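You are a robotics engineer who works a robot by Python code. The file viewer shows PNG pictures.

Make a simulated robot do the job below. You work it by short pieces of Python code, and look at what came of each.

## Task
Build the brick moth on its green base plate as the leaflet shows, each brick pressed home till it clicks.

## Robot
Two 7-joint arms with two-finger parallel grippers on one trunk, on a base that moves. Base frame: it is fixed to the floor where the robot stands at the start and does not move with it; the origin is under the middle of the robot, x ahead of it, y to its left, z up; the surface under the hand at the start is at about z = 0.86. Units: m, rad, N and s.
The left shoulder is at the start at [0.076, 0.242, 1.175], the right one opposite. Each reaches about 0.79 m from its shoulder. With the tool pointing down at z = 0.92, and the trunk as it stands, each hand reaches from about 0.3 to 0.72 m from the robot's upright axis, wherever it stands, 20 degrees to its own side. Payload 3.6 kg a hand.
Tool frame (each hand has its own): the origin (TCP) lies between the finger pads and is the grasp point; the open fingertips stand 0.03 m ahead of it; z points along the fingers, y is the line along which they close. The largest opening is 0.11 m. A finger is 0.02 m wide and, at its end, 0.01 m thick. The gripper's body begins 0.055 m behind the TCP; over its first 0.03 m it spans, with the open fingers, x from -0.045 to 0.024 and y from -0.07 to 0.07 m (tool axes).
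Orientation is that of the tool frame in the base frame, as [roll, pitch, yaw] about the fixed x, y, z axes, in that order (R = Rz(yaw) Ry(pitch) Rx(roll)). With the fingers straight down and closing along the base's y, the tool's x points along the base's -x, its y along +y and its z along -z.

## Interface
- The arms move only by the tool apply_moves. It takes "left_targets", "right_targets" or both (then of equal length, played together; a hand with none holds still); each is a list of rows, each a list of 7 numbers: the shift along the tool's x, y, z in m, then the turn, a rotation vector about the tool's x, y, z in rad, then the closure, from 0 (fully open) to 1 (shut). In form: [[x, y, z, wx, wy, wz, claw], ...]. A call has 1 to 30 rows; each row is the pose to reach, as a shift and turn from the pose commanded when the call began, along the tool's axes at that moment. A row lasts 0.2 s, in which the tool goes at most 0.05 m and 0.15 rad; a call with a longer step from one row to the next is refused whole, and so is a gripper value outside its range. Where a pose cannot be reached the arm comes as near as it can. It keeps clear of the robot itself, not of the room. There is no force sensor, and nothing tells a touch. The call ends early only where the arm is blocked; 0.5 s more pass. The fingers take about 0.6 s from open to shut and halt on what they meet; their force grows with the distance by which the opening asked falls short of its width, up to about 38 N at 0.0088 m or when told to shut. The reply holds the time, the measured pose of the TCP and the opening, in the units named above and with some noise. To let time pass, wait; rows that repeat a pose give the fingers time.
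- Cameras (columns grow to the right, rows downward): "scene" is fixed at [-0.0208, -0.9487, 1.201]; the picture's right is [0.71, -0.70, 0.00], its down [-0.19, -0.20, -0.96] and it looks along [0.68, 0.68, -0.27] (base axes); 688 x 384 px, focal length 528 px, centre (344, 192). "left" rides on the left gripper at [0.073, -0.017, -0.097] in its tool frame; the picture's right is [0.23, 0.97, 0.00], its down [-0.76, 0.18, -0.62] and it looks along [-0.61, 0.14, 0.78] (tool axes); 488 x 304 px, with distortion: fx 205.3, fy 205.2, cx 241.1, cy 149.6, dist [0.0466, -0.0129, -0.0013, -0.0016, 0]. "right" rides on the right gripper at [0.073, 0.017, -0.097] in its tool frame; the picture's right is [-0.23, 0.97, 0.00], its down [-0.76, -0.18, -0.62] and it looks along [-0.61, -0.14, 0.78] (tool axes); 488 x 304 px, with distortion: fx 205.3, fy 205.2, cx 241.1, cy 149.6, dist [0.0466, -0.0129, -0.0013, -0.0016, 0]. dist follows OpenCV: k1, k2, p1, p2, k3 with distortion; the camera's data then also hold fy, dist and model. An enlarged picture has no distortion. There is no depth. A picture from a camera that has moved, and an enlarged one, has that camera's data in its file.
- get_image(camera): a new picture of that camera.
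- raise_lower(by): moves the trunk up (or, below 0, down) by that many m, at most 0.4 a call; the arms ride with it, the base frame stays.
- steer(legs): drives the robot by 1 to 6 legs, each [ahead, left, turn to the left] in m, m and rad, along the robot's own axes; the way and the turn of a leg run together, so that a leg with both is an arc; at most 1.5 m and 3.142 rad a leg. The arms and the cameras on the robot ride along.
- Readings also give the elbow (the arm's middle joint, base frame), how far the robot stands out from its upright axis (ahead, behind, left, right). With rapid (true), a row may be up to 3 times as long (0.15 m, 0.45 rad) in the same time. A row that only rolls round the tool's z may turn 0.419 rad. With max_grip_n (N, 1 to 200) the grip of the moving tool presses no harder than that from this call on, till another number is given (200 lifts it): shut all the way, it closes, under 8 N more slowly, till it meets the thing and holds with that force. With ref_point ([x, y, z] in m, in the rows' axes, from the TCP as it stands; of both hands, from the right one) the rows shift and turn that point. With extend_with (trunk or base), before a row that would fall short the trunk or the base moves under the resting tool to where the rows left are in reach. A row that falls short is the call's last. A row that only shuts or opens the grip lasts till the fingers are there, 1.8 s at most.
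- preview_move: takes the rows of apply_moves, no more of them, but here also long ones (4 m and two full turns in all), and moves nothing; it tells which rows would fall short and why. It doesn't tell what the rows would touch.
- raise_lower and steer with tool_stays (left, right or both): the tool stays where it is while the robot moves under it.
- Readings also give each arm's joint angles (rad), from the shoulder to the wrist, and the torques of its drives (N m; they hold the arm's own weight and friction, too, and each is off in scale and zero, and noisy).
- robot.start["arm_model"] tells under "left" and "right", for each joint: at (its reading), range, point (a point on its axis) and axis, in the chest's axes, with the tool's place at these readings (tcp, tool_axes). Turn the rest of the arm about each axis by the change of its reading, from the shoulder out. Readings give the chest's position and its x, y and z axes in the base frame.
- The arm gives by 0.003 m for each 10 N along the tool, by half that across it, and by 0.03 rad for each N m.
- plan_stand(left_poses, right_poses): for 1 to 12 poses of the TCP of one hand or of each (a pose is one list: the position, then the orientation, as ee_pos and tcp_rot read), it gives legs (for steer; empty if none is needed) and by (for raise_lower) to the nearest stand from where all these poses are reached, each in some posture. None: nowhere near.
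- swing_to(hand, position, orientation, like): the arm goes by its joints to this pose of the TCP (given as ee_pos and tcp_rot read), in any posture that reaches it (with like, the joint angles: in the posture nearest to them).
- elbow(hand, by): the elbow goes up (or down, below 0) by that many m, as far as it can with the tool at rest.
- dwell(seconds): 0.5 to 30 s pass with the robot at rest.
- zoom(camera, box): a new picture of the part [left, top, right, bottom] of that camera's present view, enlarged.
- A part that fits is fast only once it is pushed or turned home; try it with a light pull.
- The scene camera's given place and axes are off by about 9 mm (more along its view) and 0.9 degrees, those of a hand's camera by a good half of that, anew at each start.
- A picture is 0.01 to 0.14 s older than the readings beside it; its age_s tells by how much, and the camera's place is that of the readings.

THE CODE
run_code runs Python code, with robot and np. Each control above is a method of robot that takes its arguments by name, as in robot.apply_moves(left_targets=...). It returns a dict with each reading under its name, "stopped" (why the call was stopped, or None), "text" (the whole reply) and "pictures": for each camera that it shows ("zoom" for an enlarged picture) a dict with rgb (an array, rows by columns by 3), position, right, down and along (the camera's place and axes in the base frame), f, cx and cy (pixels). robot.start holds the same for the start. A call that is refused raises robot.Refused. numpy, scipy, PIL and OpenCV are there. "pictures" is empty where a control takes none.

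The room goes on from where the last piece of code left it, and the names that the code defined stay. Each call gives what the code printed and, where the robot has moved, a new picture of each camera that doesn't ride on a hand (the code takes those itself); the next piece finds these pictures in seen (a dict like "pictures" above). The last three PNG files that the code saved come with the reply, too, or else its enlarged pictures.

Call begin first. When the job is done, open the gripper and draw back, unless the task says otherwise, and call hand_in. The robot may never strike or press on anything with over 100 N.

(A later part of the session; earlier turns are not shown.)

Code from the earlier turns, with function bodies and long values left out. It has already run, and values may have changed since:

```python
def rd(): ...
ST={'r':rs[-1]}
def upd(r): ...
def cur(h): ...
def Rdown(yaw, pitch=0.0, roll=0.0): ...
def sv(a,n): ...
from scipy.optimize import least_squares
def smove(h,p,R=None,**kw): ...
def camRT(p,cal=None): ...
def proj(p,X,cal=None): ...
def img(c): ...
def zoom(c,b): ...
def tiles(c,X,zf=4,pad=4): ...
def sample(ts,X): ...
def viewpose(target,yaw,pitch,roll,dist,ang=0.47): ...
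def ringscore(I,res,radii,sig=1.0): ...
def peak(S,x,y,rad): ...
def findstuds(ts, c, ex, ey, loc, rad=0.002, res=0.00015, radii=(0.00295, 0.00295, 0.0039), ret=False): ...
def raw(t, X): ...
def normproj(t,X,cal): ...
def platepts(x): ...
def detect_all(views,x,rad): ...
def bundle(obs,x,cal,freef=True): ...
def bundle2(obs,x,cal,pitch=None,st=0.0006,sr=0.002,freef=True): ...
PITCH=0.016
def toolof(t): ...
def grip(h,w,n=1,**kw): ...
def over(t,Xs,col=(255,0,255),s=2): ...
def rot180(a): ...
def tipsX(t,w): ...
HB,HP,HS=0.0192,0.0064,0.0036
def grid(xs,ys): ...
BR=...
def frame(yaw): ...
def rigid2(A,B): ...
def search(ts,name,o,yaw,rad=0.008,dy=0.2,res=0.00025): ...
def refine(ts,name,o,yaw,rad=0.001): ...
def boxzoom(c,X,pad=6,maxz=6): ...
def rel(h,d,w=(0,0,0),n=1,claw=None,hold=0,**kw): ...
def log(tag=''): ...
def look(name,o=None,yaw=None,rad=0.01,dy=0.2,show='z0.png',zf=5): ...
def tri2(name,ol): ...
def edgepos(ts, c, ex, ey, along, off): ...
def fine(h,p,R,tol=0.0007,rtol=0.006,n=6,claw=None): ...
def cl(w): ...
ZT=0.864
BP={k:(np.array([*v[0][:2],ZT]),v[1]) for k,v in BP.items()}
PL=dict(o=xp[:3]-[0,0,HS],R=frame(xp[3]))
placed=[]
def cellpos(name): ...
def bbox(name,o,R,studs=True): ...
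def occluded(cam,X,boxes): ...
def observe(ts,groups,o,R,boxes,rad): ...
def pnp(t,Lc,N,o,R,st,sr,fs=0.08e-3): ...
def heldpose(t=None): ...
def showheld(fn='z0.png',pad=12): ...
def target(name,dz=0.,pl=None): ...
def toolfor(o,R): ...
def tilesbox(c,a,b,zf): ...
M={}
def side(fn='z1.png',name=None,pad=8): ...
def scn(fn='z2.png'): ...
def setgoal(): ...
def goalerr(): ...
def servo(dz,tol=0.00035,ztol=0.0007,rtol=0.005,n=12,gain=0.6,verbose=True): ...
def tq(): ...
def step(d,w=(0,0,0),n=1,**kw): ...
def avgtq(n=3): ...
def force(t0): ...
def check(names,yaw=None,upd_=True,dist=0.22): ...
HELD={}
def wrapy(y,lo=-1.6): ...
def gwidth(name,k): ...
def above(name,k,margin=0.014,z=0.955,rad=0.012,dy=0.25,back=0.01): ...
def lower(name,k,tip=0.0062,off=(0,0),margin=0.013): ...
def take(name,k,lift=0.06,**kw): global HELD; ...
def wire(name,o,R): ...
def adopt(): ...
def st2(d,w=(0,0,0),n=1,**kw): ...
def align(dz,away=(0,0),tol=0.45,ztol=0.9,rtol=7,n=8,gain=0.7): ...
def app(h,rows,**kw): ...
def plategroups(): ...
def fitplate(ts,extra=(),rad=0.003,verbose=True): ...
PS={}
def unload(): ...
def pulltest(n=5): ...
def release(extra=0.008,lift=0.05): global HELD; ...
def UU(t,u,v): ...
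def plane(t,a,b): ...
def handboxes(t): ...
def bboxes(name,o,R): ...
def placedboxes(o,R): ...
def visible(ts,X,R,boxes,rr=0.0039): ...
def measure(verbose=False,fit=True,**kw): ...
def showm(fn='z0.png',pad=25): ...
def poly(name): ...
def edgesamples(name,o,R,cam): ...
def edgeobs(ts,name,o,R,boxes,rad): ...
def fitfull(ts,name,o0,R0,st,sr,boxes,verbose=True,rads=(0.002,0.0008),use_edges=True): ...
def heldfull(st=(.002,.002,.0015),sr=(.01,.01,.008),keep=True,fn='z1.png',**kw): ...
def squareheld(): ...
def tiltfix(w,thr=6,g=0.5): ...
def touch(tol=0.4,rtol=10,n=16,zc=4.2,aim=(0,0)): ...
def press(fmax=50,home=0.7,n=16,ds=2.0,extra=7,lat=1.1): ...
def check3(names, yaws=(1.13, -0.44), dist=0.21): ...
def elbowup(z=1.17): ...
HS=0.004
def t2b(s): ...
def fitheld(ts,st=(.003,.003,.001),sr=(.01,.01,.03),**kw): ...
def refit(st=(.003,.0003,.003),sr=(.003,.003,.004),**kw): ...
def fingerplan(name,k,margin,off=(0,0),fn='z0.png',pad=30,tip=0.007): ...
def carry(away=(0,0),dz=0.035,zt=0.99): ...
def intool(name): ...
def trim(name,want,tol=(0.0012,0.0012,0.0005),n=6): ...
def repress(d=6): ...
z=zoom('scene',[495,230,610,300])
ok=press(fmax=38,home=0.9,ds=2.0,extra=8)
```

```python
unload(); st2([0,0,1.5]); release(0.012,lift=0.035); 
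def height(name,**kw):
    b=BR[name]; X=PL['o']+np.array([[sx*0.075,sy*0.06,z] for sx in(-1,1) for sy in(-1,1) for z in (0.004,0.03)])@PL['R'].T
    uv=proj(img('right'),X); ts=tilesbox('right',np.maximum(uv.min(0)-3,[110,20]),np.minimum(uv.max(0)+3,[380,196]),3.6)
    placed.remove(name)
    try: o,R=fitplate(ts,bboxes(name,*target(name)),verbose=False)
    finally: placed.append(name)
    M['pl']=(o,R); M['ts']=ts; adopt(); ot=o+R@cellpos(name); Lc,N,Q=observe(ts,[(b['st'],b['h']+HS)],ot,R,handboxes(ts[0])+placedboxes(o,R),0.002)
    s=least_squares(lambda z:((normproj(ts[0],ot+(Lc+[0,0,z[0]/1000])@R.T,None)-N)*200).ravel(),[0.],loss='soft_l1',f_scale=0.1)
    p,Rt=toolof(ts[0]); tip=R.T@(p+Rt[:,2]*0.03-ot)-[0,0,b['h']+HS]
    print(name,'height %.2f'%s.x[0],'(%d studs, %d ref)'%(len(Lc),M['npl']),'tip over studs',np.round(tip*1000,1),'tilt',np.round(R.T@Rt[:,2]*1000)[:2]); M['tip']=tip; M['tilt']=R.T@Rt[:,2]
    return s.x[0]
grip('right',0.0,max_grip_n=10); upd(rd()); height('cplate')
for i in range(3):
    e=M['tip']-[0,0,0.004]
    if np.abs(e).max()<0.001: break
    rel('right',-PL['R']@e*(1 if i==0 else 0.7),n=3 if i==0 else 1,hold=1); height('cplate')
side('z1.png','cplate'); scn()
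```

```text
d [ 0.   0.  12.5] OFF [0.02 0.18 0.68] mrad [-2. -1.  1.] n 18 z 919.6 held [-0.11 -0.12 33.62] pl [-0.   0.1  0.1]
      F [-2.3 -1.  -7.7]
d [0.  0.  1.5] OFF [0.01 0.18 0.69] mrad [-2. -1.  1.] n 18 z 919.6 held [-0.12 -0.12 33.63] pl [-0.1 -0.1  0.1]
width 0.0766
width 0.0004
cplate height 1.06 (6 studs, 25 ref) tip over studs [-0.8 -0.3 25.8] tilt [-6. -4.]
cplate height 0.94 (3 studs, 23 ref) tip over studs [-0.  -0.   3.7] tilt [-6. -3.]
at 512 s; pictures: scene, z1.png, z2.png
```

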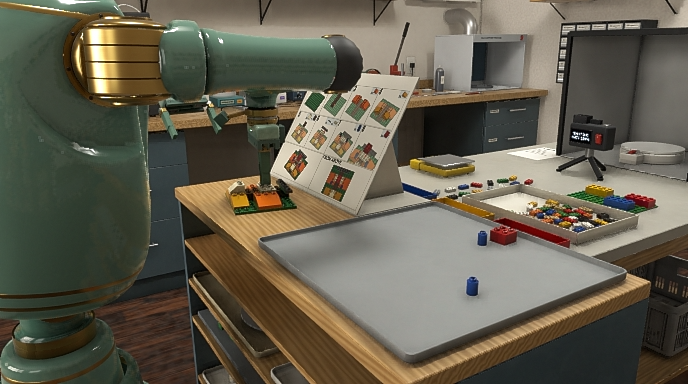

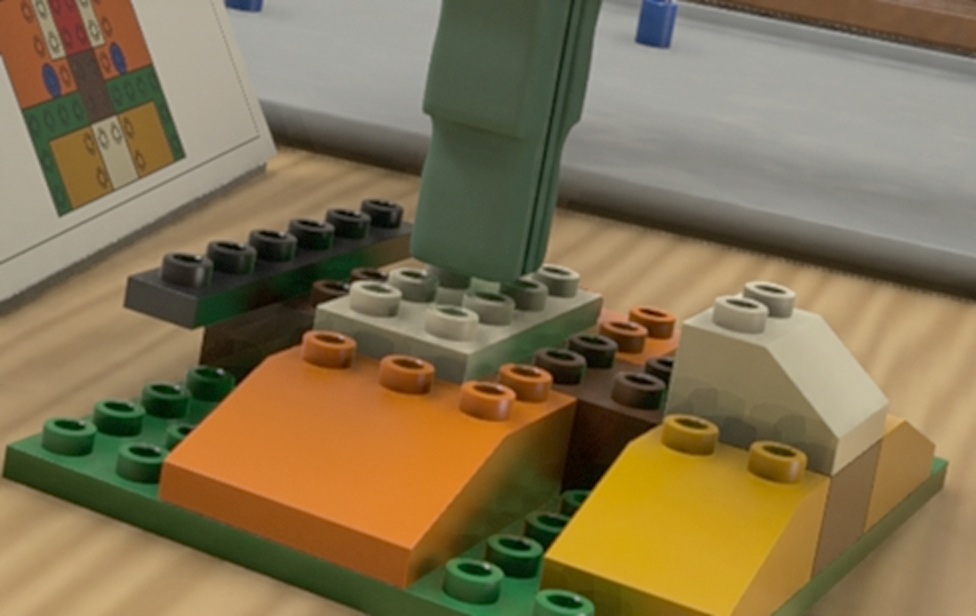

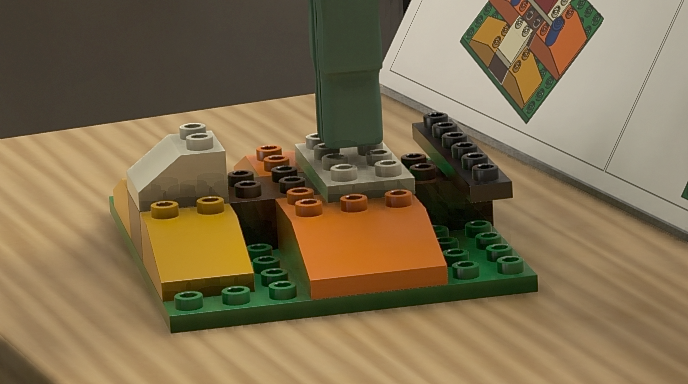

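```python
T0=avgtq(3); down=0
for i in range(10):
    d=3.0 if i<2 else 2.5
    rel('right',[0,0,-d/1000],hold=1); down+=d; h_=height('cplate'); F=force(T0); print('     F',np.round(F,1))
    if F[2]<-38: break
side('z1.png','cplate'); scn()
rel('right',[0,0,down/1000],n=4); rel('right',[0,0,0.03],n=2); print(height('cplate'))
```

```text
cplate height 0.93 (3 studs, 23 ref) tip over studs [0.  0.  1.1] tilt [-6. -5.]
     F [-1.   0.2 -1.8]
cplate height 0.91 (3 studs, 22 ref) tip over studs [0.1 0.2 0.9] tilt [-6. -3.]
     F [-0.8  0.3 -5.6]
cplate height 0.89 (3 studs, 22 ref) tip over studs [0.1 0.2 0.8] tilt [-6. -3.]
     F [ -1.9   0.  -12.5]
cplate height 0.91 (3 studs, 22 ref) tip over studs [0.1 0.2 0.8] tilt [-6. -2.]
     F [ -1.   -0.7 -17.1]
cplate height 0.77 (3 studs, 22 ref) tip over studs [0.2 0.2 0.6] tilt [-8. -0.]
     F [ -1.7  -0.9 -21.8]
cplate height 0.37 (2 studs, 22 ref) tip over studs [0.1 0.2 0.3] tilt [-8. -1.]
     F [ -3.5   1.5 -26.7]
cplate height 0.37 (2 studs, 22 ref) tip over studs [0.1 0.2 0.2] tilt [-8. -1.]
     F [ -4.    1.1 -30.8]
cplate height 0.36 (2 studs, 22 ref) tip over studs [0.1 0.2 0.2] tilt [-8.  0.]
     F [ -5.7  -0.4 -38. ]
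POOR PLATE FIT 21 0.1768983086324654
 plate: 21 studs, med 0.18, n>0.3: 7 shift [-0.1494  1.0219 -0.9076] rot [ 2.3559 13.7819 -3.221 ]
cplate height 1.29 (6 studs, 21 ref) tip over studs [-1.2  0.  36.4] tilt [ 9. -1.]
1.2853836460245338
at 519 s; pictures: scene, z1.png, z2.png
```

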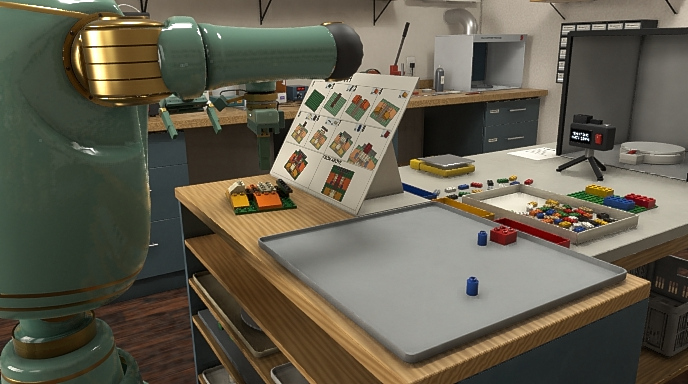

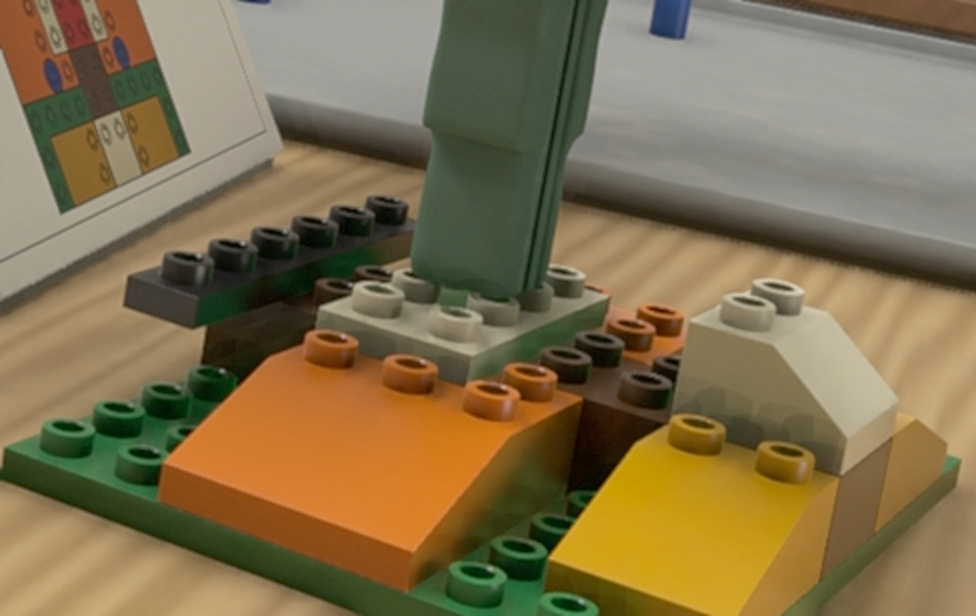

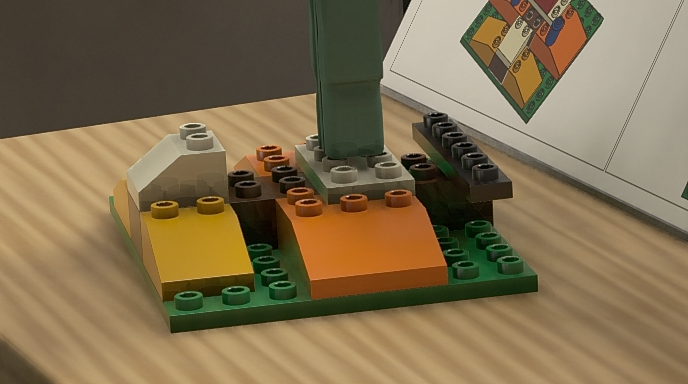

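```python
grip('right',0.1,max_grip_n=200)
ts=check3(placed,yaws=(-0.44,1.13,-1.5)); side('z1.png','cplate'); scn()
```

```text
width 0.1004
  brown6  [2, 4, 4] offset mm [0.   0.04 0.2 ] resid 0.06
  or1     [4, 4, 4] offset mm [ 0.02 -0.01  0.2 ] resid 0.06
  or2     [4, 4, 4] offset mm [-0.03 -0.01  0.2 ] resid 0.05
  yel2    [2, 2] offset mm [-0.04 -0.06  0.39] resid 0.11
  yel1    [2, 2] offset mm [0.08 0.06 0.36] resid 0.04
  cslope  [2, 2, 2] offset mm [-0.06  0.02  0.33] resid 0.05
  brown2  [2, 2, 2] offset mm [ 0.01 -0.02  0.16] resid 0.06
  black   [6, 6, 5] offset mm [ 0.02 -0.06  0.24] resid 0.08
  cplate  [8, 8, 8] offset mm [-0.02  0.    0.24] resid 0.08
plate at [ 0.6019 -0.0237  0.8657] -0.4209855495218857
at 531 s; pictures: scene, z1.png, z2.png
```

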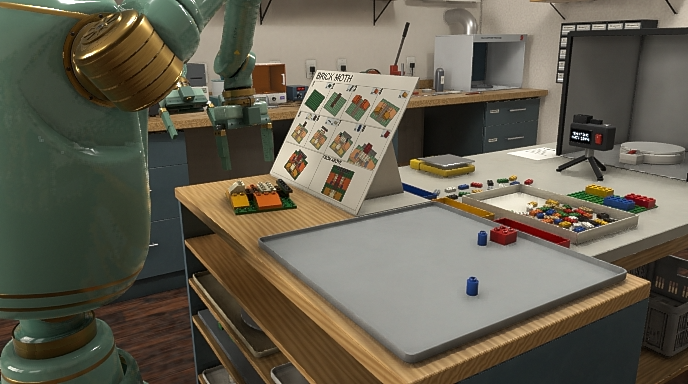

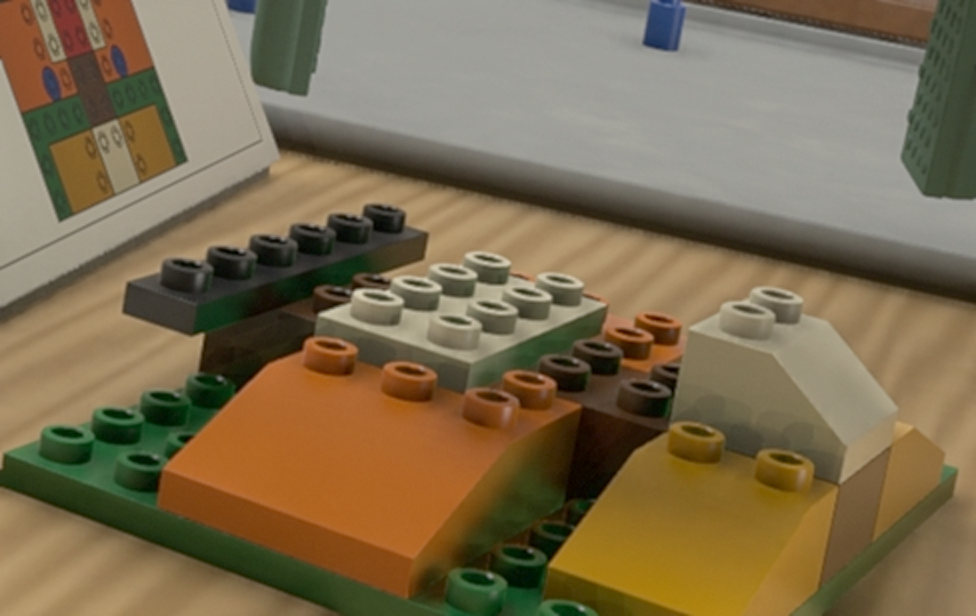

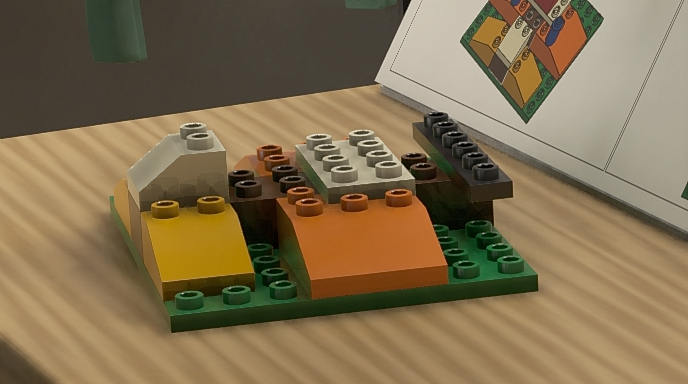

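```python
smove('right',[0.56,-0.15,1.0],Rdown(-0.5),quiet=True); elbowup()
smove('right',[0.56,-0.35,1.0],Rdown(-0.3),quiet=True); elbowup()
BP['blue1']=(np.array([0.538,-0.596,ZT]),-0.3)
above('blue1',0,z=0.955); print(ST['r']['right_elbow'],ST['r']['right_joint angles'],ST['r']['right_gripper_width'])
```

```text
elbow [0.5143, -0.4392, 1.1644] [1.7, 0.712, -1.477, 2.196, 2.264, -2.014, 2.686] None
right at [ 0.5609 -0.3494  0.9967] err mm [ 0.9  0.6 -3.3] rot err [-0.0044  0.0045 -0.0046] w 0.1044 t 537.1
right at [ 0.5306 -0.5921  0.9786] err mm [2.1534 0.9448 3.6   ] rot err [ 0.0032 -0.0052  0.0054] w 0.0466 t 539.7
blue1 1 studs, resid mm 0.00 scale 0.0000 q 0.47
blue1 [ 539.5193 -601.8657  864.    ] -0.3
[0.2422, -0.5758, 1.1863] [1.435, 1.747, -1.414, 1.758, 2.119, -1.721, 0.88] 0.0466
at 541 s; pictures: scene, z0.png
```

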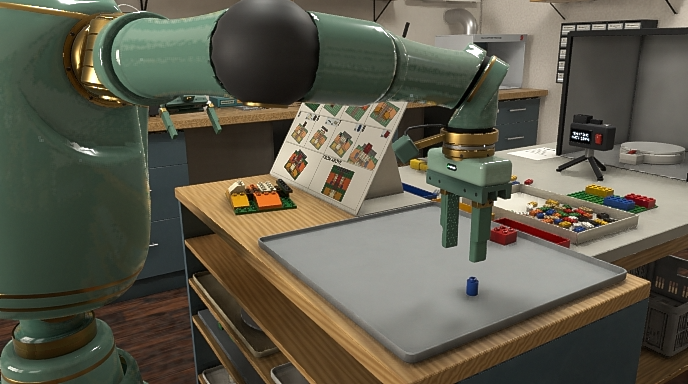

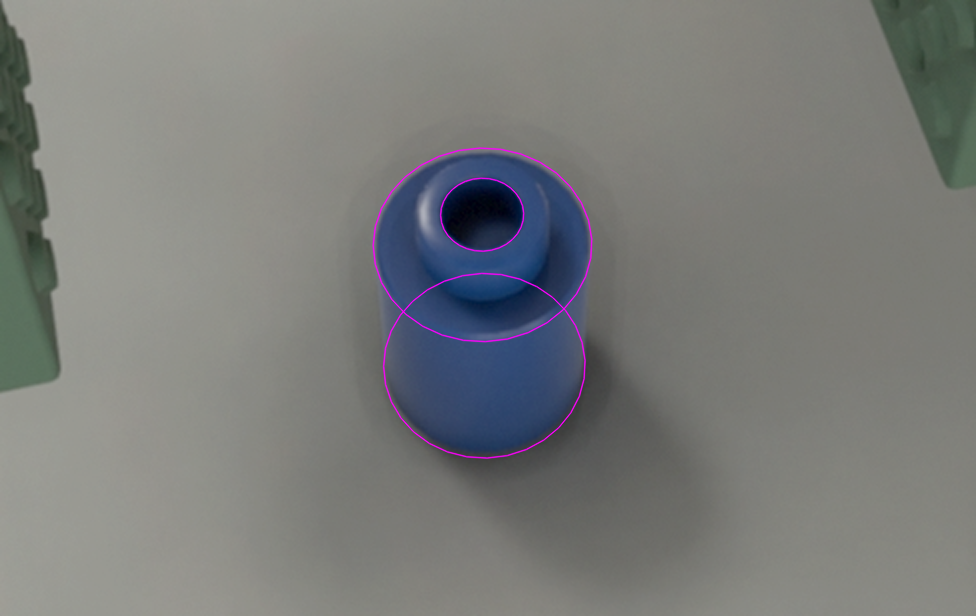

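```python
def center1(name,xwant=-0.002,zwant=0.039,n=8):
    for i in range(n):
        o,yw,_=look(name,rad=0.004,show=None,zf=6); BP[name]=(o,yw); p,Rt=cur('right'); d=Rt.T@(o-p); print('in tool',np.round(d*1000,2))
        e=d-[xwant,0,zwant]
        if abs(e[0])<0.0012 and abs(e[1])<0.0005 and abs(e[2])<0.0008: return True
        rel('right',Rt@e*0.7,hold=1)
    return False
def take1(name,lift=0.06):
    global HELD
    o,yw=BP[name]; p,Rt=cur('right'); d=Rt.T@(o-p); d[1]=0
    grip('right',0.0,max_grip_n=6); upd(rd()); grip('right',0.0,max_grip_n=25); upd(rd())
    p2,Rt=cur('right'); print('arm moved',(p2-p)*1000); d[2]+=(p2-p)[2]
    ty=np.arctan2(-Rt[1,0],-Rt[0,0]); HELD=dict(name=name,k=0,o=d,R=np.round(Rt.T@frame(ty)))
    rel('right',[0,0,lift],n=4); upd(rd()); print('width',ST['r']['right_gripper_width'])
    ts=tiles('right',np.vstack(wire(name,*heldpose())),6); fitheld(ts,st=(.003,.0005,.0001),sr=(.0005,.0005,.0005),rad=0.003)
lower('blue1',0,tip=0.009,off=(0,-0.002),margin=0.012); center1('blue1'); take1('blue1')
for gp in (0.0002,0.0003):
    GAP=gp; heldfull(st=(.003,.0005,.003),sr=(.001,.001,.001),keep=False)
showheld('z0.png')
```

```text
blue1 1 studs, resid mm 0.00 scale 0.0000 q 0.42
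blue1 [ 541.3342 -601.9052  864.    ] -0.3
fine 2 err mm [-0.1235  0.2142 -0.3   ] rot [-0.0031 -0.0011 -0.0066]
fine 1 err mm [-0.3235 -0.5858 -0.3   ] rot [-0.0009 -0.0008 -0.0066]
blue1 1 studs, resid mm 0.00 scale 0.0000 q 0.39
blue1 [ 540.4192 -601.8608  864.    ] -0.3
brick in tool [-1.2071  0.4584 38.701 ]
blue1 1 studs, resid mm 0.00 scale 0.0000 q 0.37
blue1 [ 540.4197 -601.8618  864.    ] -0.3
in tool [-1.21  0.46 38.7 ]
width 0.0149
width 0.0144
arm moved [0.  0.4 0.4]
width 0.0144
 held: 1 studs, med 0.00 max 0.00 change [0.1216 2.3064 0.0025] [-0.0015  0.0028 -0.    ] in tool [-3.5144 -0.1216 39.0984]
 fit blue1: studs 1 max 0.04; edges 29 med 0.10; change [ 0.04  0.09 -0.06 -0.18 -0.12  0.  ]
  in tool [-3.6059 -0.1608 39.1546] tilt [ 0.1184  0.181  -0.0001]
 fit blue1: studs 1 max 0.03; edges 27 med 0.15; change [-0.01 -0.17  0.28 -0.21 -0.12  0.  ]
  in tool [-3.3457 -0.1098 38.8232] tilt [ 0.1176  0.2066 -0.0001]
at 551 s; pictures: scene, z1.png, z0.png
```

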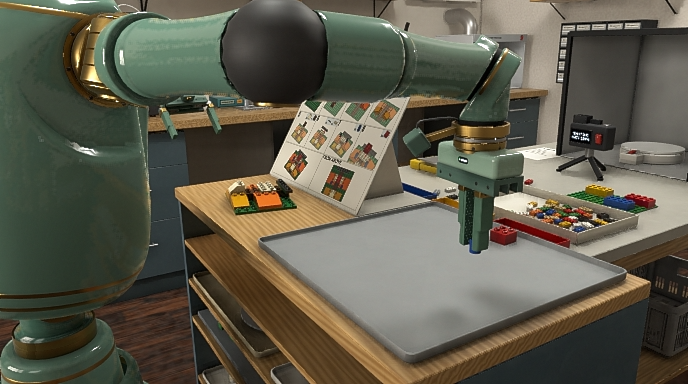

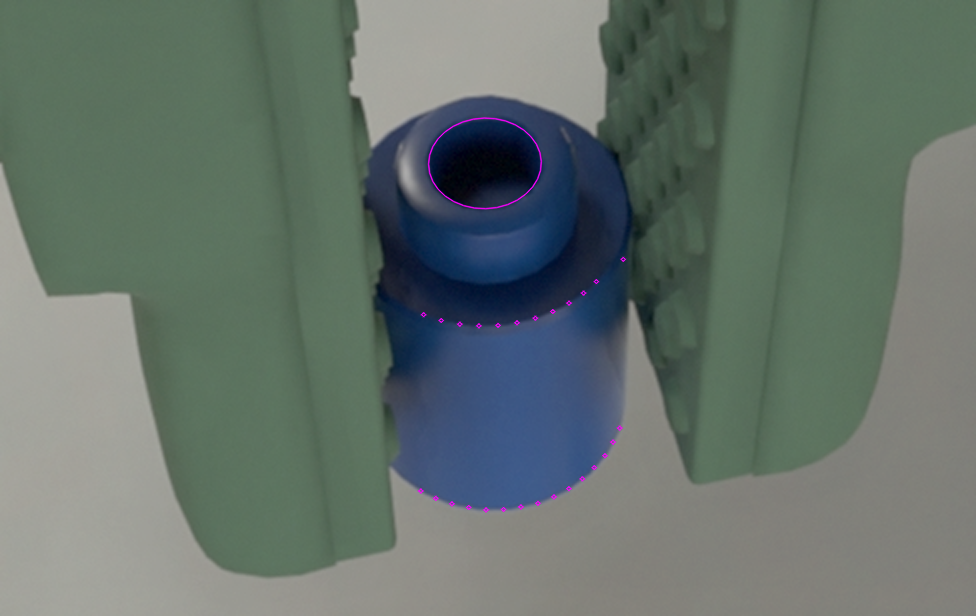

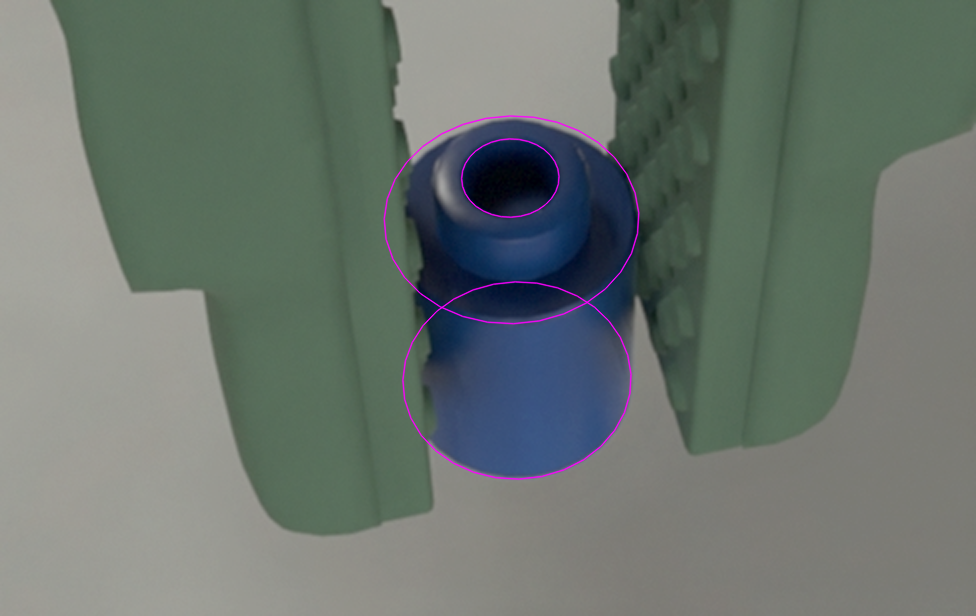

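```python
FK=dict(st=(.0005,.0003,.00005),sr=(.0005,.0005,.0005))
carry((0,0),dz=0.03); align(8,(0,0),tol=0.7,ztol=1.2); showm(pad=25)
# side camera: fit its pose to the model's studs, then overlay the held brick
def leftfit():
    o,R=M['pl']; X=o+np.array([[sx*0.07,sy*0.06,z] for sx in(-1,1) for sy in(-1,1) for z in (0.0,0.045)])@R.T
    ts=tiles('left',X,6); return ts
t=boxzoom('left',np.vstack(wire(HELD['name'],*heldpose())),8); sv(rot180(over(t,[])),'z1.png'); scn()
```

```text
held: 1 studs, med 0.00 max 0.00 change [-0.05    0.0655  0.0003] [-0.0015 -0.0032 -0.    ] in tool [-3.5799 -0.0716 39.0981]
 plate: 23 studs, med 0.07, n>0.3: 0 shift [0.8161 0.5805 0.1334] rot [ 2.0299 -2.9217  0.0024]
OFF [ 0.42 -0.32 30.29] mrad [-4.  6. -6.] n 23 z 953.8 held [-3.58 -0.07 39.1 ] pl [0.8 0.6 0.1]
[0.5692, -0.2689, 1.1371] [1.613, 0.145, -1.522, 1.642, 2.101, -1.965, 2.597]
d [ -0.3   0.2 -22.3] OFF [-0.89 -1.22  7.73] mrad [-5.  4.  3.] n 20 z 931.2 held [-3.61 -0.09 39.1 ] pl [-1.7 -0.6  0. ]
d [0.6 0.9 0.2] OFF [-0.13 -0.37  7.99] mrad [0. 2. 2.] n 20 z 932.9 held [-3.64 -0.09 39.1 ] pl [ 0.5  0.7 -0.5]
at 560 s; pictures: scene, z0.png, z1.png, z2.png
```

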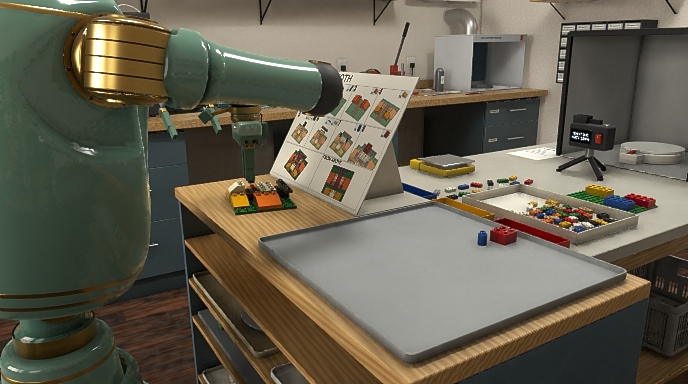

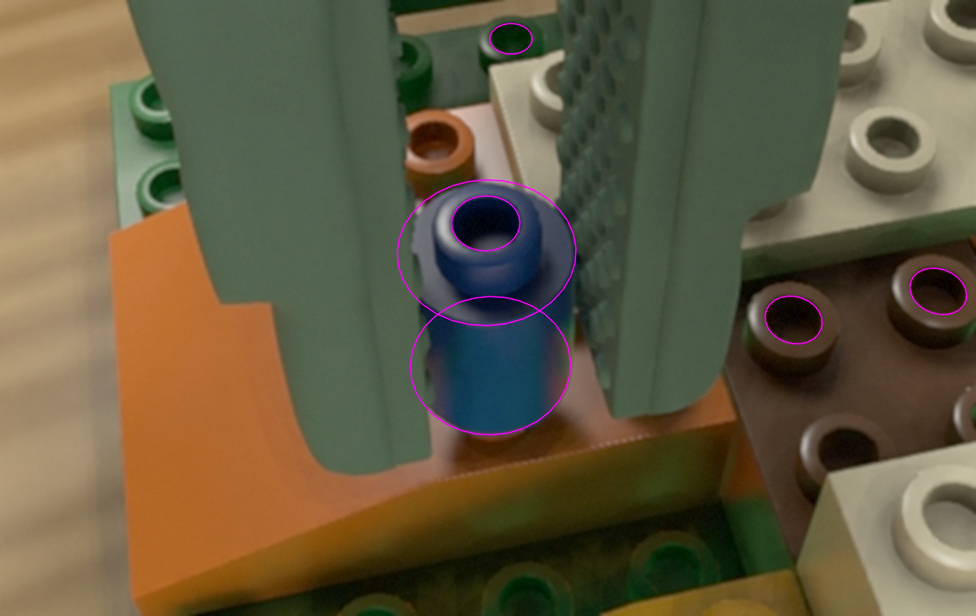

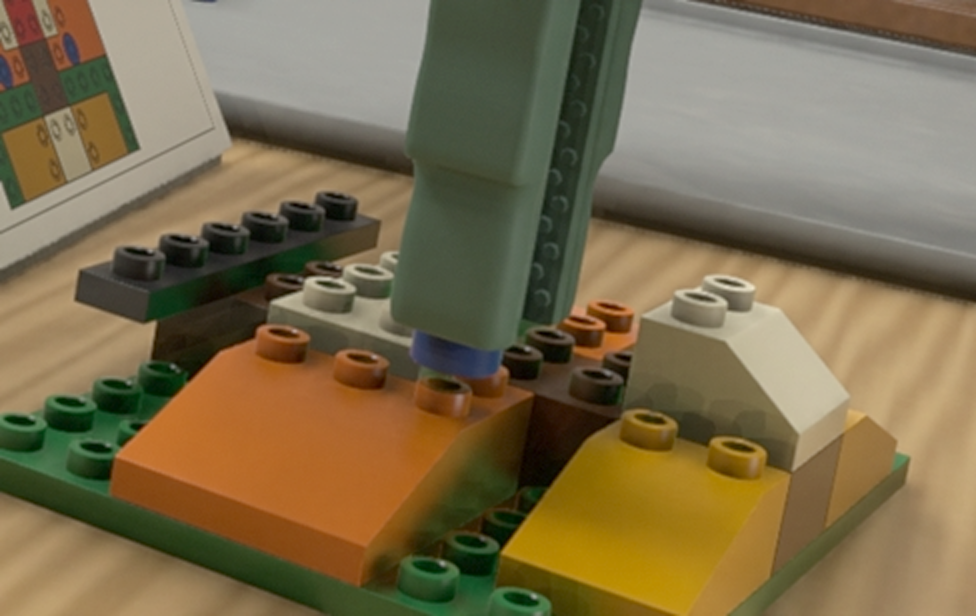

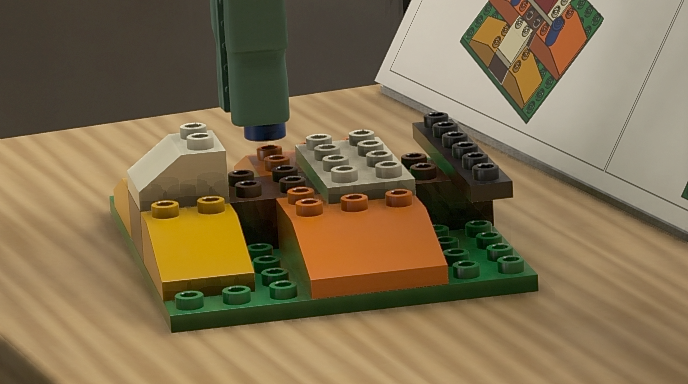

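```python
def studpos(c,r_,z): return np.array([(c-4.5)*PITCH,(3.5-r_)*PITCH,z+HS+(0.0002 if z else 0)])
man=[((2,2,HB),(283,334)),((2,3,HB),(362,359)),((2,4,HB),(443,389)),((3,6,HB),(649,420)),((3,7,HB),(737,448)),((4,6,2*HB),(699,299)),((5,6,2*HB),(729,285)),((2,0,HB+HP),(139,255)),((7,0,HB+HP),(337,199)),((3,2,HB+HP),(329,286)),((0,5,0),(428,568))]
Lc=np.array([studpos(*a) for a,_ in man]); N=np.array([(np.array(UU(t,*b))+0.5-[t['cx'],t['cy']])/t['f'] for _,b in man])
oL,RL,e=pnp(t,Lc,N,PL['o'],PL['R'],np.array([.02,.02,.02]),np.array([.02,.02,.02]),0.3e-3); print(e,oL-PL['o'])
def visL(ts,X,R,boxes,rr=0.0039):
    cam=camRT(ts[0])[0]; D=np.array([(0,0),(1,0),(-1,0),(0,1),(0,-1)])@R[:,:2].T*rr
    Y=(X[:,None,:]+D[None]).reshape(-1,3); return (~occluded(cam,Y,boxes)&sample(ts,Y)[1]).reshape(-1,5).all(1)
def leftreg(t,o,R,rads=(0.0015,0.0008)):
    global visible
    v0=visible; visible=visL
    try:
        for rd_ in rads:
            dR=R@M['pl'][1].T; hb=[(o+dR@(a-M['pl'][0]),dR@b,c,d) for a,b,c,d in handboxes(M['ts'][0])+bboxes(HELD['name'],M['ob'],M['Rb'])]
            Lc,N,Q=observe([t],plategroups(),o,R,hb+placedboxes(o,R),rd_); o,R,e=pnp(t,Lc,N,o,R,np.array([.01,.01,.01]),np.array([.01,.01,.01]))
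    finally: visible=v0
    print('left reg',len(e),'med %.2f'%np.median(e)); return o,R,Lc
def leftover(t,o,R,Lc,fn='z1.png'):
    name=HELD['name']; ob=o+R@(cellpos(name)+M['e']); th=np.linspace(0,2*np.pi,25); C=np.c_[np.cos(th),np.sin(th),0*th]
    J=rot180(over(t,[ob+(C*0.00775)@R.T]+[o+(l+C*0.00295)@R.T for l in Lc],s=5))
    uv=(proj(t,ob)[0]+0.5)*5; H,W=J.shape[:2]; x,y=int(W-uv[0]),int(H-uv[1]); sv(J[max(0,y-300):y+300,max(0,x-480):x+480],fn)
    print('px per mm',t['f']*5/np.linalg.norm(ob-camRT(t)[0])/1000)
oL,RL,Lc=leftreg(t,oL,RL); leftover(t,oL,RL,Lc)
```

```text
[0.1534 0.1488 0.5839 0.134  0.0776 0.1441 0.0772 0.195  0.0225 0.2094 0.0296] [ 0.0023 -0.0031 -0.0007]
left reg 10 med 0.15
px per mm 14.33601840350762
at 560 s; pictures: z1.png
```

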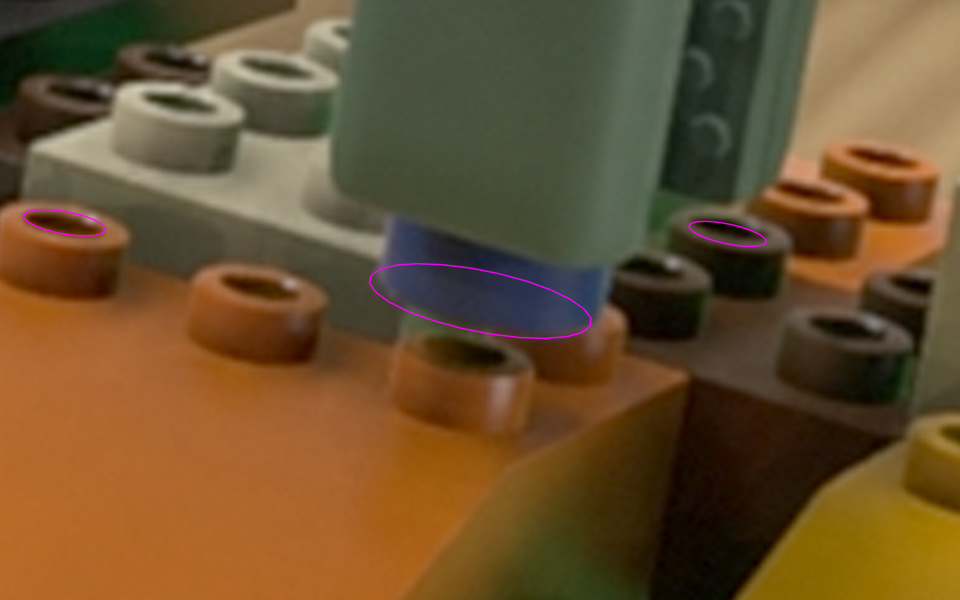

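```python
print(align(6,(0,0.25),tol=0.45,ztol=1.0)); ok=touch(zc=4.6,aim=(0,0.25),tol=0.35)
t=boxzoom('left',np.vstack(wire(HELD['name'],*heldpose())),8)
for i in range(4):
    st2([0,0,-1.3]); PS['down']+=1.3; F=force(PS['T0']); print('      F',np.round(F,1))
    if F[2]<-8: break
t2=boxzoom('left',np.vstack(wire(HELD['name'],*heldpose())),8)
def crop(t,X,s=4,w=480,h=300):
    J=rot180(over(t,[],s=s)); uv=(proj(t,X)[0]+0.5)*s; H,W=J.shape[:2]; x,y=int(W-uv[0]),int(H-uv[1]); x=min(max(x,w//2),W-w//2); y=min(max(y,h//2),H-h//2); return J[y-h//2:y+h//2,x-w//2:x+w//2]
X=target('blue1',0.008)[0]-(oL-PL['o'])*-1
sv(np.hstack([crop(t,X),crop(t2,X)]),'z1.png'); showm()
```

```text
d [ 0.1  0.4 -1.4] OFF [0.3 0.1 6.1] mrad [2. 1. 3.] n 20 z 931.5 held [-3.6  -0.08 39.1 ] pl [ 0.2  0.2 -0.3]
True
d [-0.2  0.1 -2. ] OFF [-0.75 -0.08  4.25] mrad [ 3.  1. -3.] n 19 z 929.2 held [-3.6  -0.09 39.1 ] pl [ 0.8 -1.3  0.9]
d [0.6 0.3 0.7] OFF [-0.02  0.12  4.69] mrad [ 3.  1. -6.] n 20 z 930.5 held [-3.61 -0.09 39.1 ] pl [-0.7  0.3  0.5]
d [ 0.   0.1 -1.4] OFF [0.08 0.49 4.4 ] mrad [2. 1. 4.] n 20 z 928.9 held [-3.61 -0.08 39.1 ] pl [2.  1.6 0.5]
touch ok, F [ 0.2 -0.1 -0.4]
d [ 0.   0.  -1.3] OFF [0.03 0.68 3.04] mrad [2. 1. 4.] n 19 z 926.8 held [-3.59 -0.1  39.1 ] pl [-1.7 -0.7 -1. ]
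      F [-0.3 -0.1 -0.3]
d [ 0.   0.  -1.3] OFF [-0.01  0.65  2.52] mrad [ 3. -0.  4.] n 19 z 926.3 held [-3.59 -0.1  39.1 ] pl [-0.7 -0.9  0.2]
      F [-0.7 -0.7 -2.3]
d [ 0.   0.  -1.3] OFF [-0.03  0.69  1.7 ] mrad [3. 1. 4.] n 19 z 925.4 held [-3.6  -0.09 39.1 ] pl [-0.1  1.3 -0.7]
      F [-0.8  0.3 -3.5]
d [ 0.   0.  -1.3] OFF [0.02 0.66 0.44] mrad [4. 3. 4.] n 19 z 924.3 held [-3.59 -0.08 39.1 ] pl [-0.5 -0.6 -0. ]
      F [ 0.6 -0.3 -3.3]
at 566 s; pictures: scene, z1.png, z0.png
```

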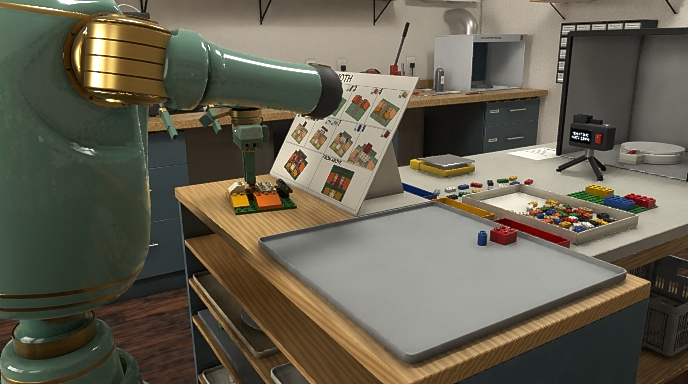

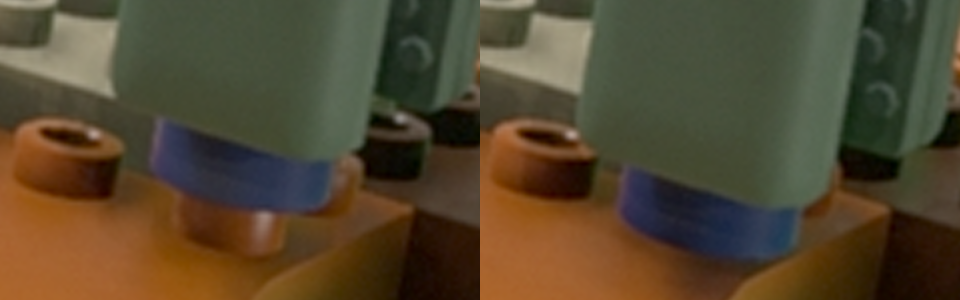

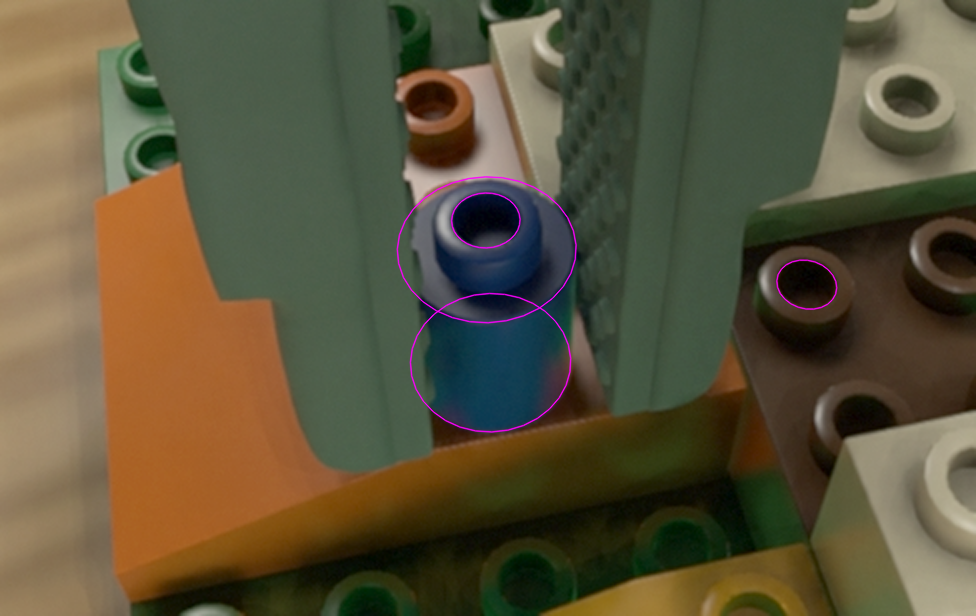

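```python
zl=9
for i in range(7):
    e,w=st2([0,0,-1.4]); PS['down']+=1.4; F=force(PS['T0']); print('      F',np.round(F,1))
    if F[2]<-11 and abs(e[2]-zl)<0.00008: break
    if F[2]<-18: break
    zl=e[2]
side(); scn()
```

```text
d [ 0.   0.  -1.4] OFF [ 0.05  0.67 -0.38] mrad [5. 3. 4.] n 19 z 923.8 held [-3.61 -0.09 39.1 ] pl [-0.   0.1  0.3]
      F [ 1.7 -0.8 -4.5]
d [ 0.   0.  -1.4] OFF [ 0.03  0.67 -0.41] mrad [5. 3. 4.] n 19 z 923.8 held [-3.61 -0.1  39.1 ] pl [-0.   0.   0.4]
      F [-0.1 -0.2 -7.7]
d [ 0.   0.  -1.4] OFF [-0.    0.7  -0.39] mrad [5. 4. 4.] n 19 z 923.8 held [-3.63 -0.11 39.1 ] pl [1.5 0.4 0.7]
      F [ -2.1  -0.2 -13.1]
at 567 s; pictures: scene, z1.png, z2.png
```

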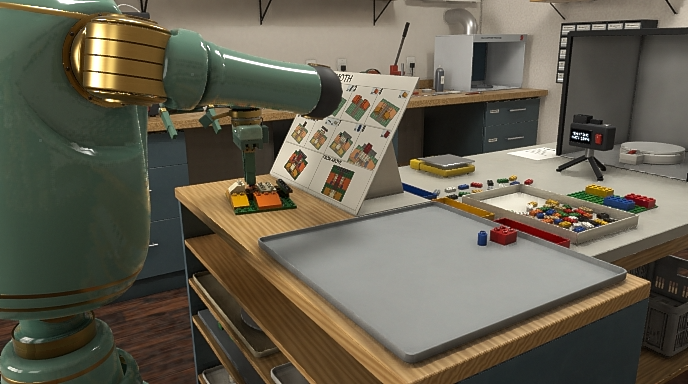

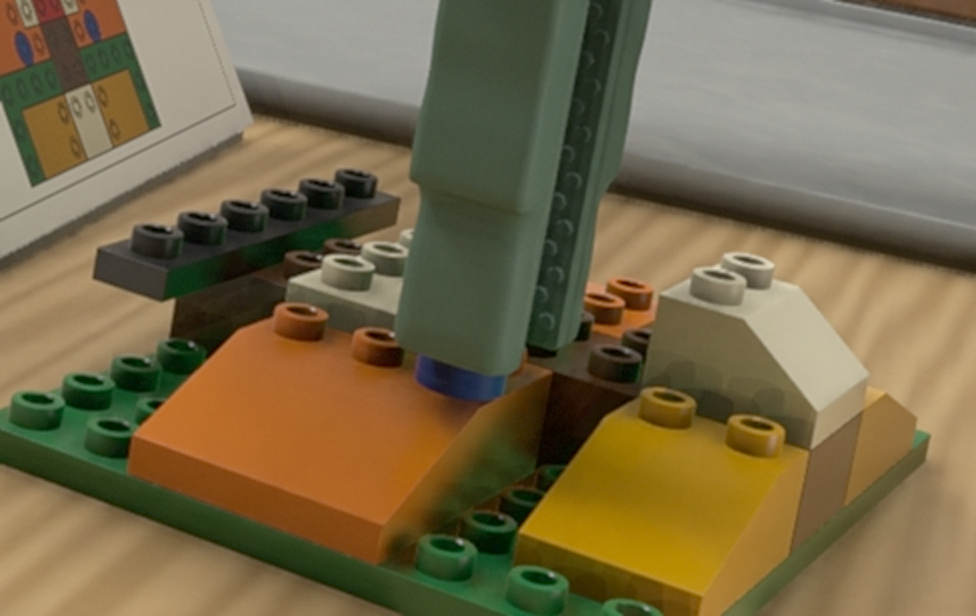

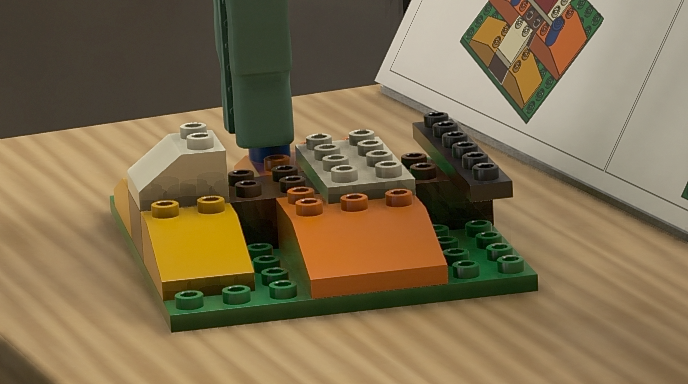

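```python
def toneutral(lim=-2.5,n=6):
    for i in range(n):
        F=PL['R'][:,2]@(PL['R']@force(PS['T0']))
        if F>lim: break
        st2([0,0,float(np.clip(-F*0.3,1.0,4))]); print('      F',np.round(force(PS['T0']),1))
toneutral(-5); ok=pulltest()
if ok:
    repress(4); toneutral(-3.5)
    grip('right',0.026,max_grip_n=200); release(0.012); ts=check3(placed); side('z1.png','blue1'); scn()
```

```text
d [0.  0.  3.9] OFF [ 0.05  0.71 -0.46] mrad [3. 2. 4.] n 19 z 923.8 held [-3.63 -0.12 39.1 ] pl [-0.1 -0.   0.8]
      F [ 0.9 -0.5 -3.9]
d [0.  0.  1.7] OFF [ 0.04  0.74 -0.4 ] mrad [3. 2. 4.] n 19 z 924.0 held [-3.67 -0.12 39.1 ] pl [-1.  -1.2  0.4]
      rise 0.2 F [ 0.9 -0.2  1.5]
d [0.  0.  1.7] OFF [ 0.07  0.67 -0.27] mrad [  2. -15.   2.] n 19 z 925.9 held [-3.61 -0.11 39.1 ] pl [-0.1 -1.2  2.8]
      rise 2.1 F [ 0.7 -0.2  1.4]
d [ 0.   0.  -3.3] OFF [ 0.04  0.67 -0.32] mrad [2. 0. 4.] n 19 z 923.4 held [-3.6  -0.12 39.1 ] pl [-0.1  0.9  1.7]
      rise -0.4 F [ 1.  -0.5 -3.3]
d [ 0.  0. -2.] OFF [ 0.08  0.72 -0.37] mrad [4. 3. 4.] n 19 z 923.3 held [-3.64 -0.12 39.1 ] pl [ 0.1 -0.1  1.8]
      F [ 0.5 -0.7 -7.6]
d [ 0.  0. -2.] OFF [ 0.07  0.74 -0.43] mrad [6. 4. 4.] n 19 z 923.3 held [-3.68 -0.11 39.1 ] pl [ 0.8 -0.7 -0.3]
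      F [ 0.5 -0.6 -9.8]
d [0.  0.  3.5] OFF [ 0.08  0.68 -0.42] mrad [3. 2. 5.] n 19 z 924.1 held [-3.6  -0.11 39.1 ] pl [-1.5  2.3  0.1]
      F [ 0.7 -0.6 -3.2]
width 0.0257
width 0.0307
  brown6  [4, 2] offset mm [-0.01  0.04  0.16] resid 0.02
  or1     [3, 2] offset mm [ 0.02 -0.01  0.21] resid 0.05
  or2     [4, 4] offset mm [-0.02 -0.03  0.22] resid 0.05
  yel2    [2] offset mm [ 0.01 -0.34  1.15] resid 0.01
  yel1    [2, 2] offset mm [0.07 0.06 0.33] resid 0.06
  cslope  [2, 2] offset mm [-0.07  0.03  0.31] resid 0.05
  brown2  [2, 2] offset mm [-0.01  0.    0.11] resid 0.05
  black   [6, 6] offset mm [ 0.02 -0.06  0.24] resid 0.10
  cplate  [8, 8] offset mm [-0.02 -0.01  0.22] resid 0.05
  blue1   [1, 1] offset mm [ 0.04 -0.04  0.25] resid 0.00
plate at [ 0.602  -0.0236  0.8657] -0.4224566614451555
at 582 s; pictures: scene, z1.png, z2.png
```

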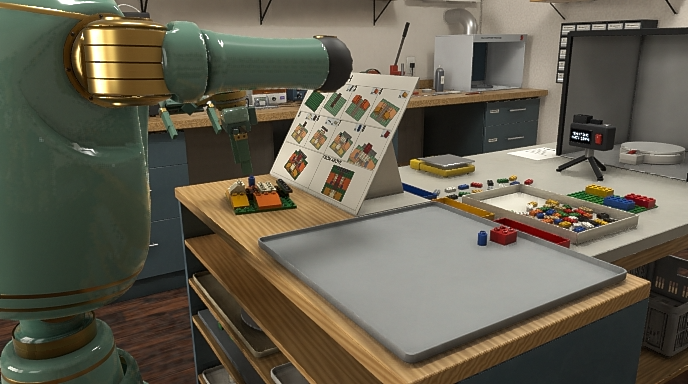

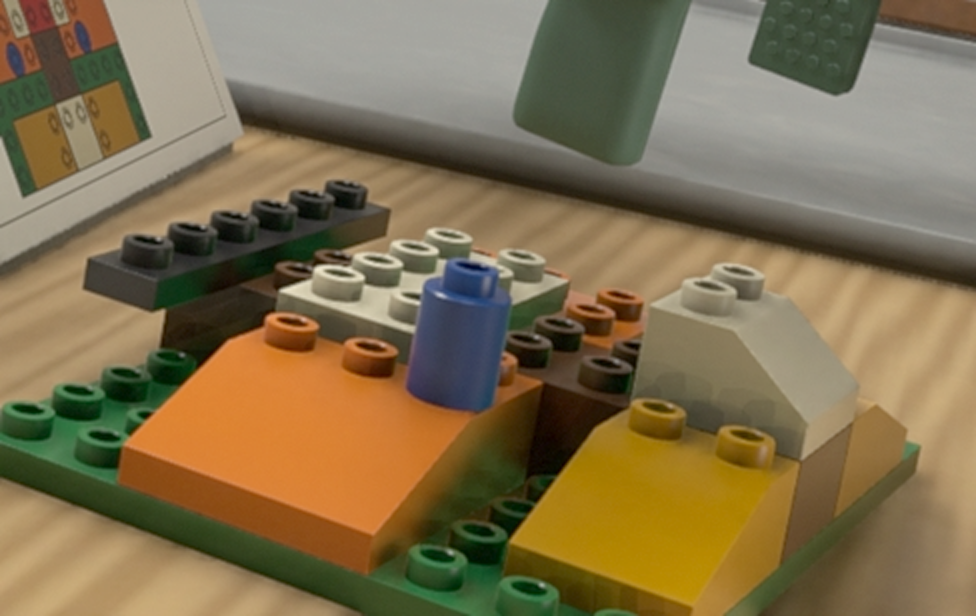

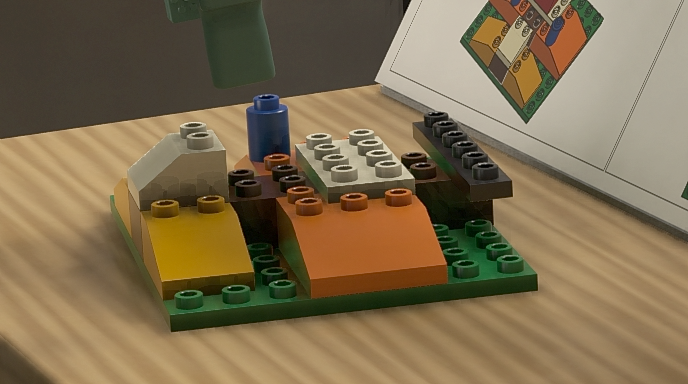

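```python
smove('right',[0.58,-0.3,1.0],Rdown(-0.3),quiet=True); elbowup()
BP['blue2']=(np.array([0.695,-0.509,ZT]),-0.3)
above('blue2',0,z=0.955); print(ST['r']['right_elbow'],ST['r']['right_joint angles'],ST['r']['right_gripper_width'])
fingerplan('blue2',0,0.012,off=(0,-0.002),fn='z1.png',pad=40,tip=0.009)
o,yw,_=look('red',np.array([0.735,-0.528,ZT]),-0.14,show='z2.png'); BP['red']=(o,yw)
```

```text
right at [ 0.582  -0.3014  0.9971] err mm [ 2.  -1.4 -2.9] rot err [-0.     -0.0021  0.0004] w 0.1047 t 584.5
right at [ 0.6816 -0.5052  0.9761] err mm [-3.8466  0.8448  1.1   ] rot err [0.0042 0.005  0.0014] w 0.046 t 586.2
blue2 1 studs, resid mm 0.00 scale 0.0000 q 0.14
blue2 [ 704.3473 -512.8181  864.    ] -0.3
[0.3991, -0.5422, 1.1389] [1.405, 1.197, -1.216, 1.403, 2.082, -1.953, 1.155] 0.046
code26:32: RuntimeWarning: Mean of empty slice.
  ma,mb=A.mean(0),B.mean(0); H=(A-ma).T@(B-mb); th=np.arctan2(H[0,1]-H[1,0],H[0,0]+H[1,1]) if len(A)>1 else 0.
numpy/_core/_methods.py:144: RuntimeWarning: invalid value encountered in scalar divide
  ret = ret.dtype.type(ret / rcount)
Traceback (most recent call last):
  File "code96", line 6, in <module>
    o,yw,_=look('red',np.array([0.735,-0.528,ZT]),-0.14,show='z2.png'); BP['red']=(o,yw)
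           ~~~~^^^^^^^^^^^^^^^^^^^^^^^^^^^^^^^^^^^^^^^^^^^^^^^^^^^^^^^
  File "code28", line 5, in look
    o,yaw=search(ts,name,o,yaw,rad,dy); o,yaw=refine(ts,name,o,yaw); print(name,o*1000,yaw)
                                              ~~~~~~^^^^^^^^^^^^^^^
  File "code26", line 49, in refine
    t,th,e,sc=rigid2(A,Bp); print(name,len(f),'studs, resid mm %.2f'%(np.abs(e).max()*1000),'scale %.4f'%sc,'q %.2f'%np.mean([q for _,_,q in f]))
              ~~~~~~^^^^^^
  File "code26", line 34, in rigid2
    return mb-Rm@ma,th,(B-mb)-(A-ma)@Rm.T,sc
              ~~^~~
ValueError: matmul: Input operand 1 does not have enough dimensions (has 0, gufunc core with signature (n?,k),(k,m?)->(n?,m?) requires 1)
at 588 s; pictures: scene, z0.png, z1.png
```

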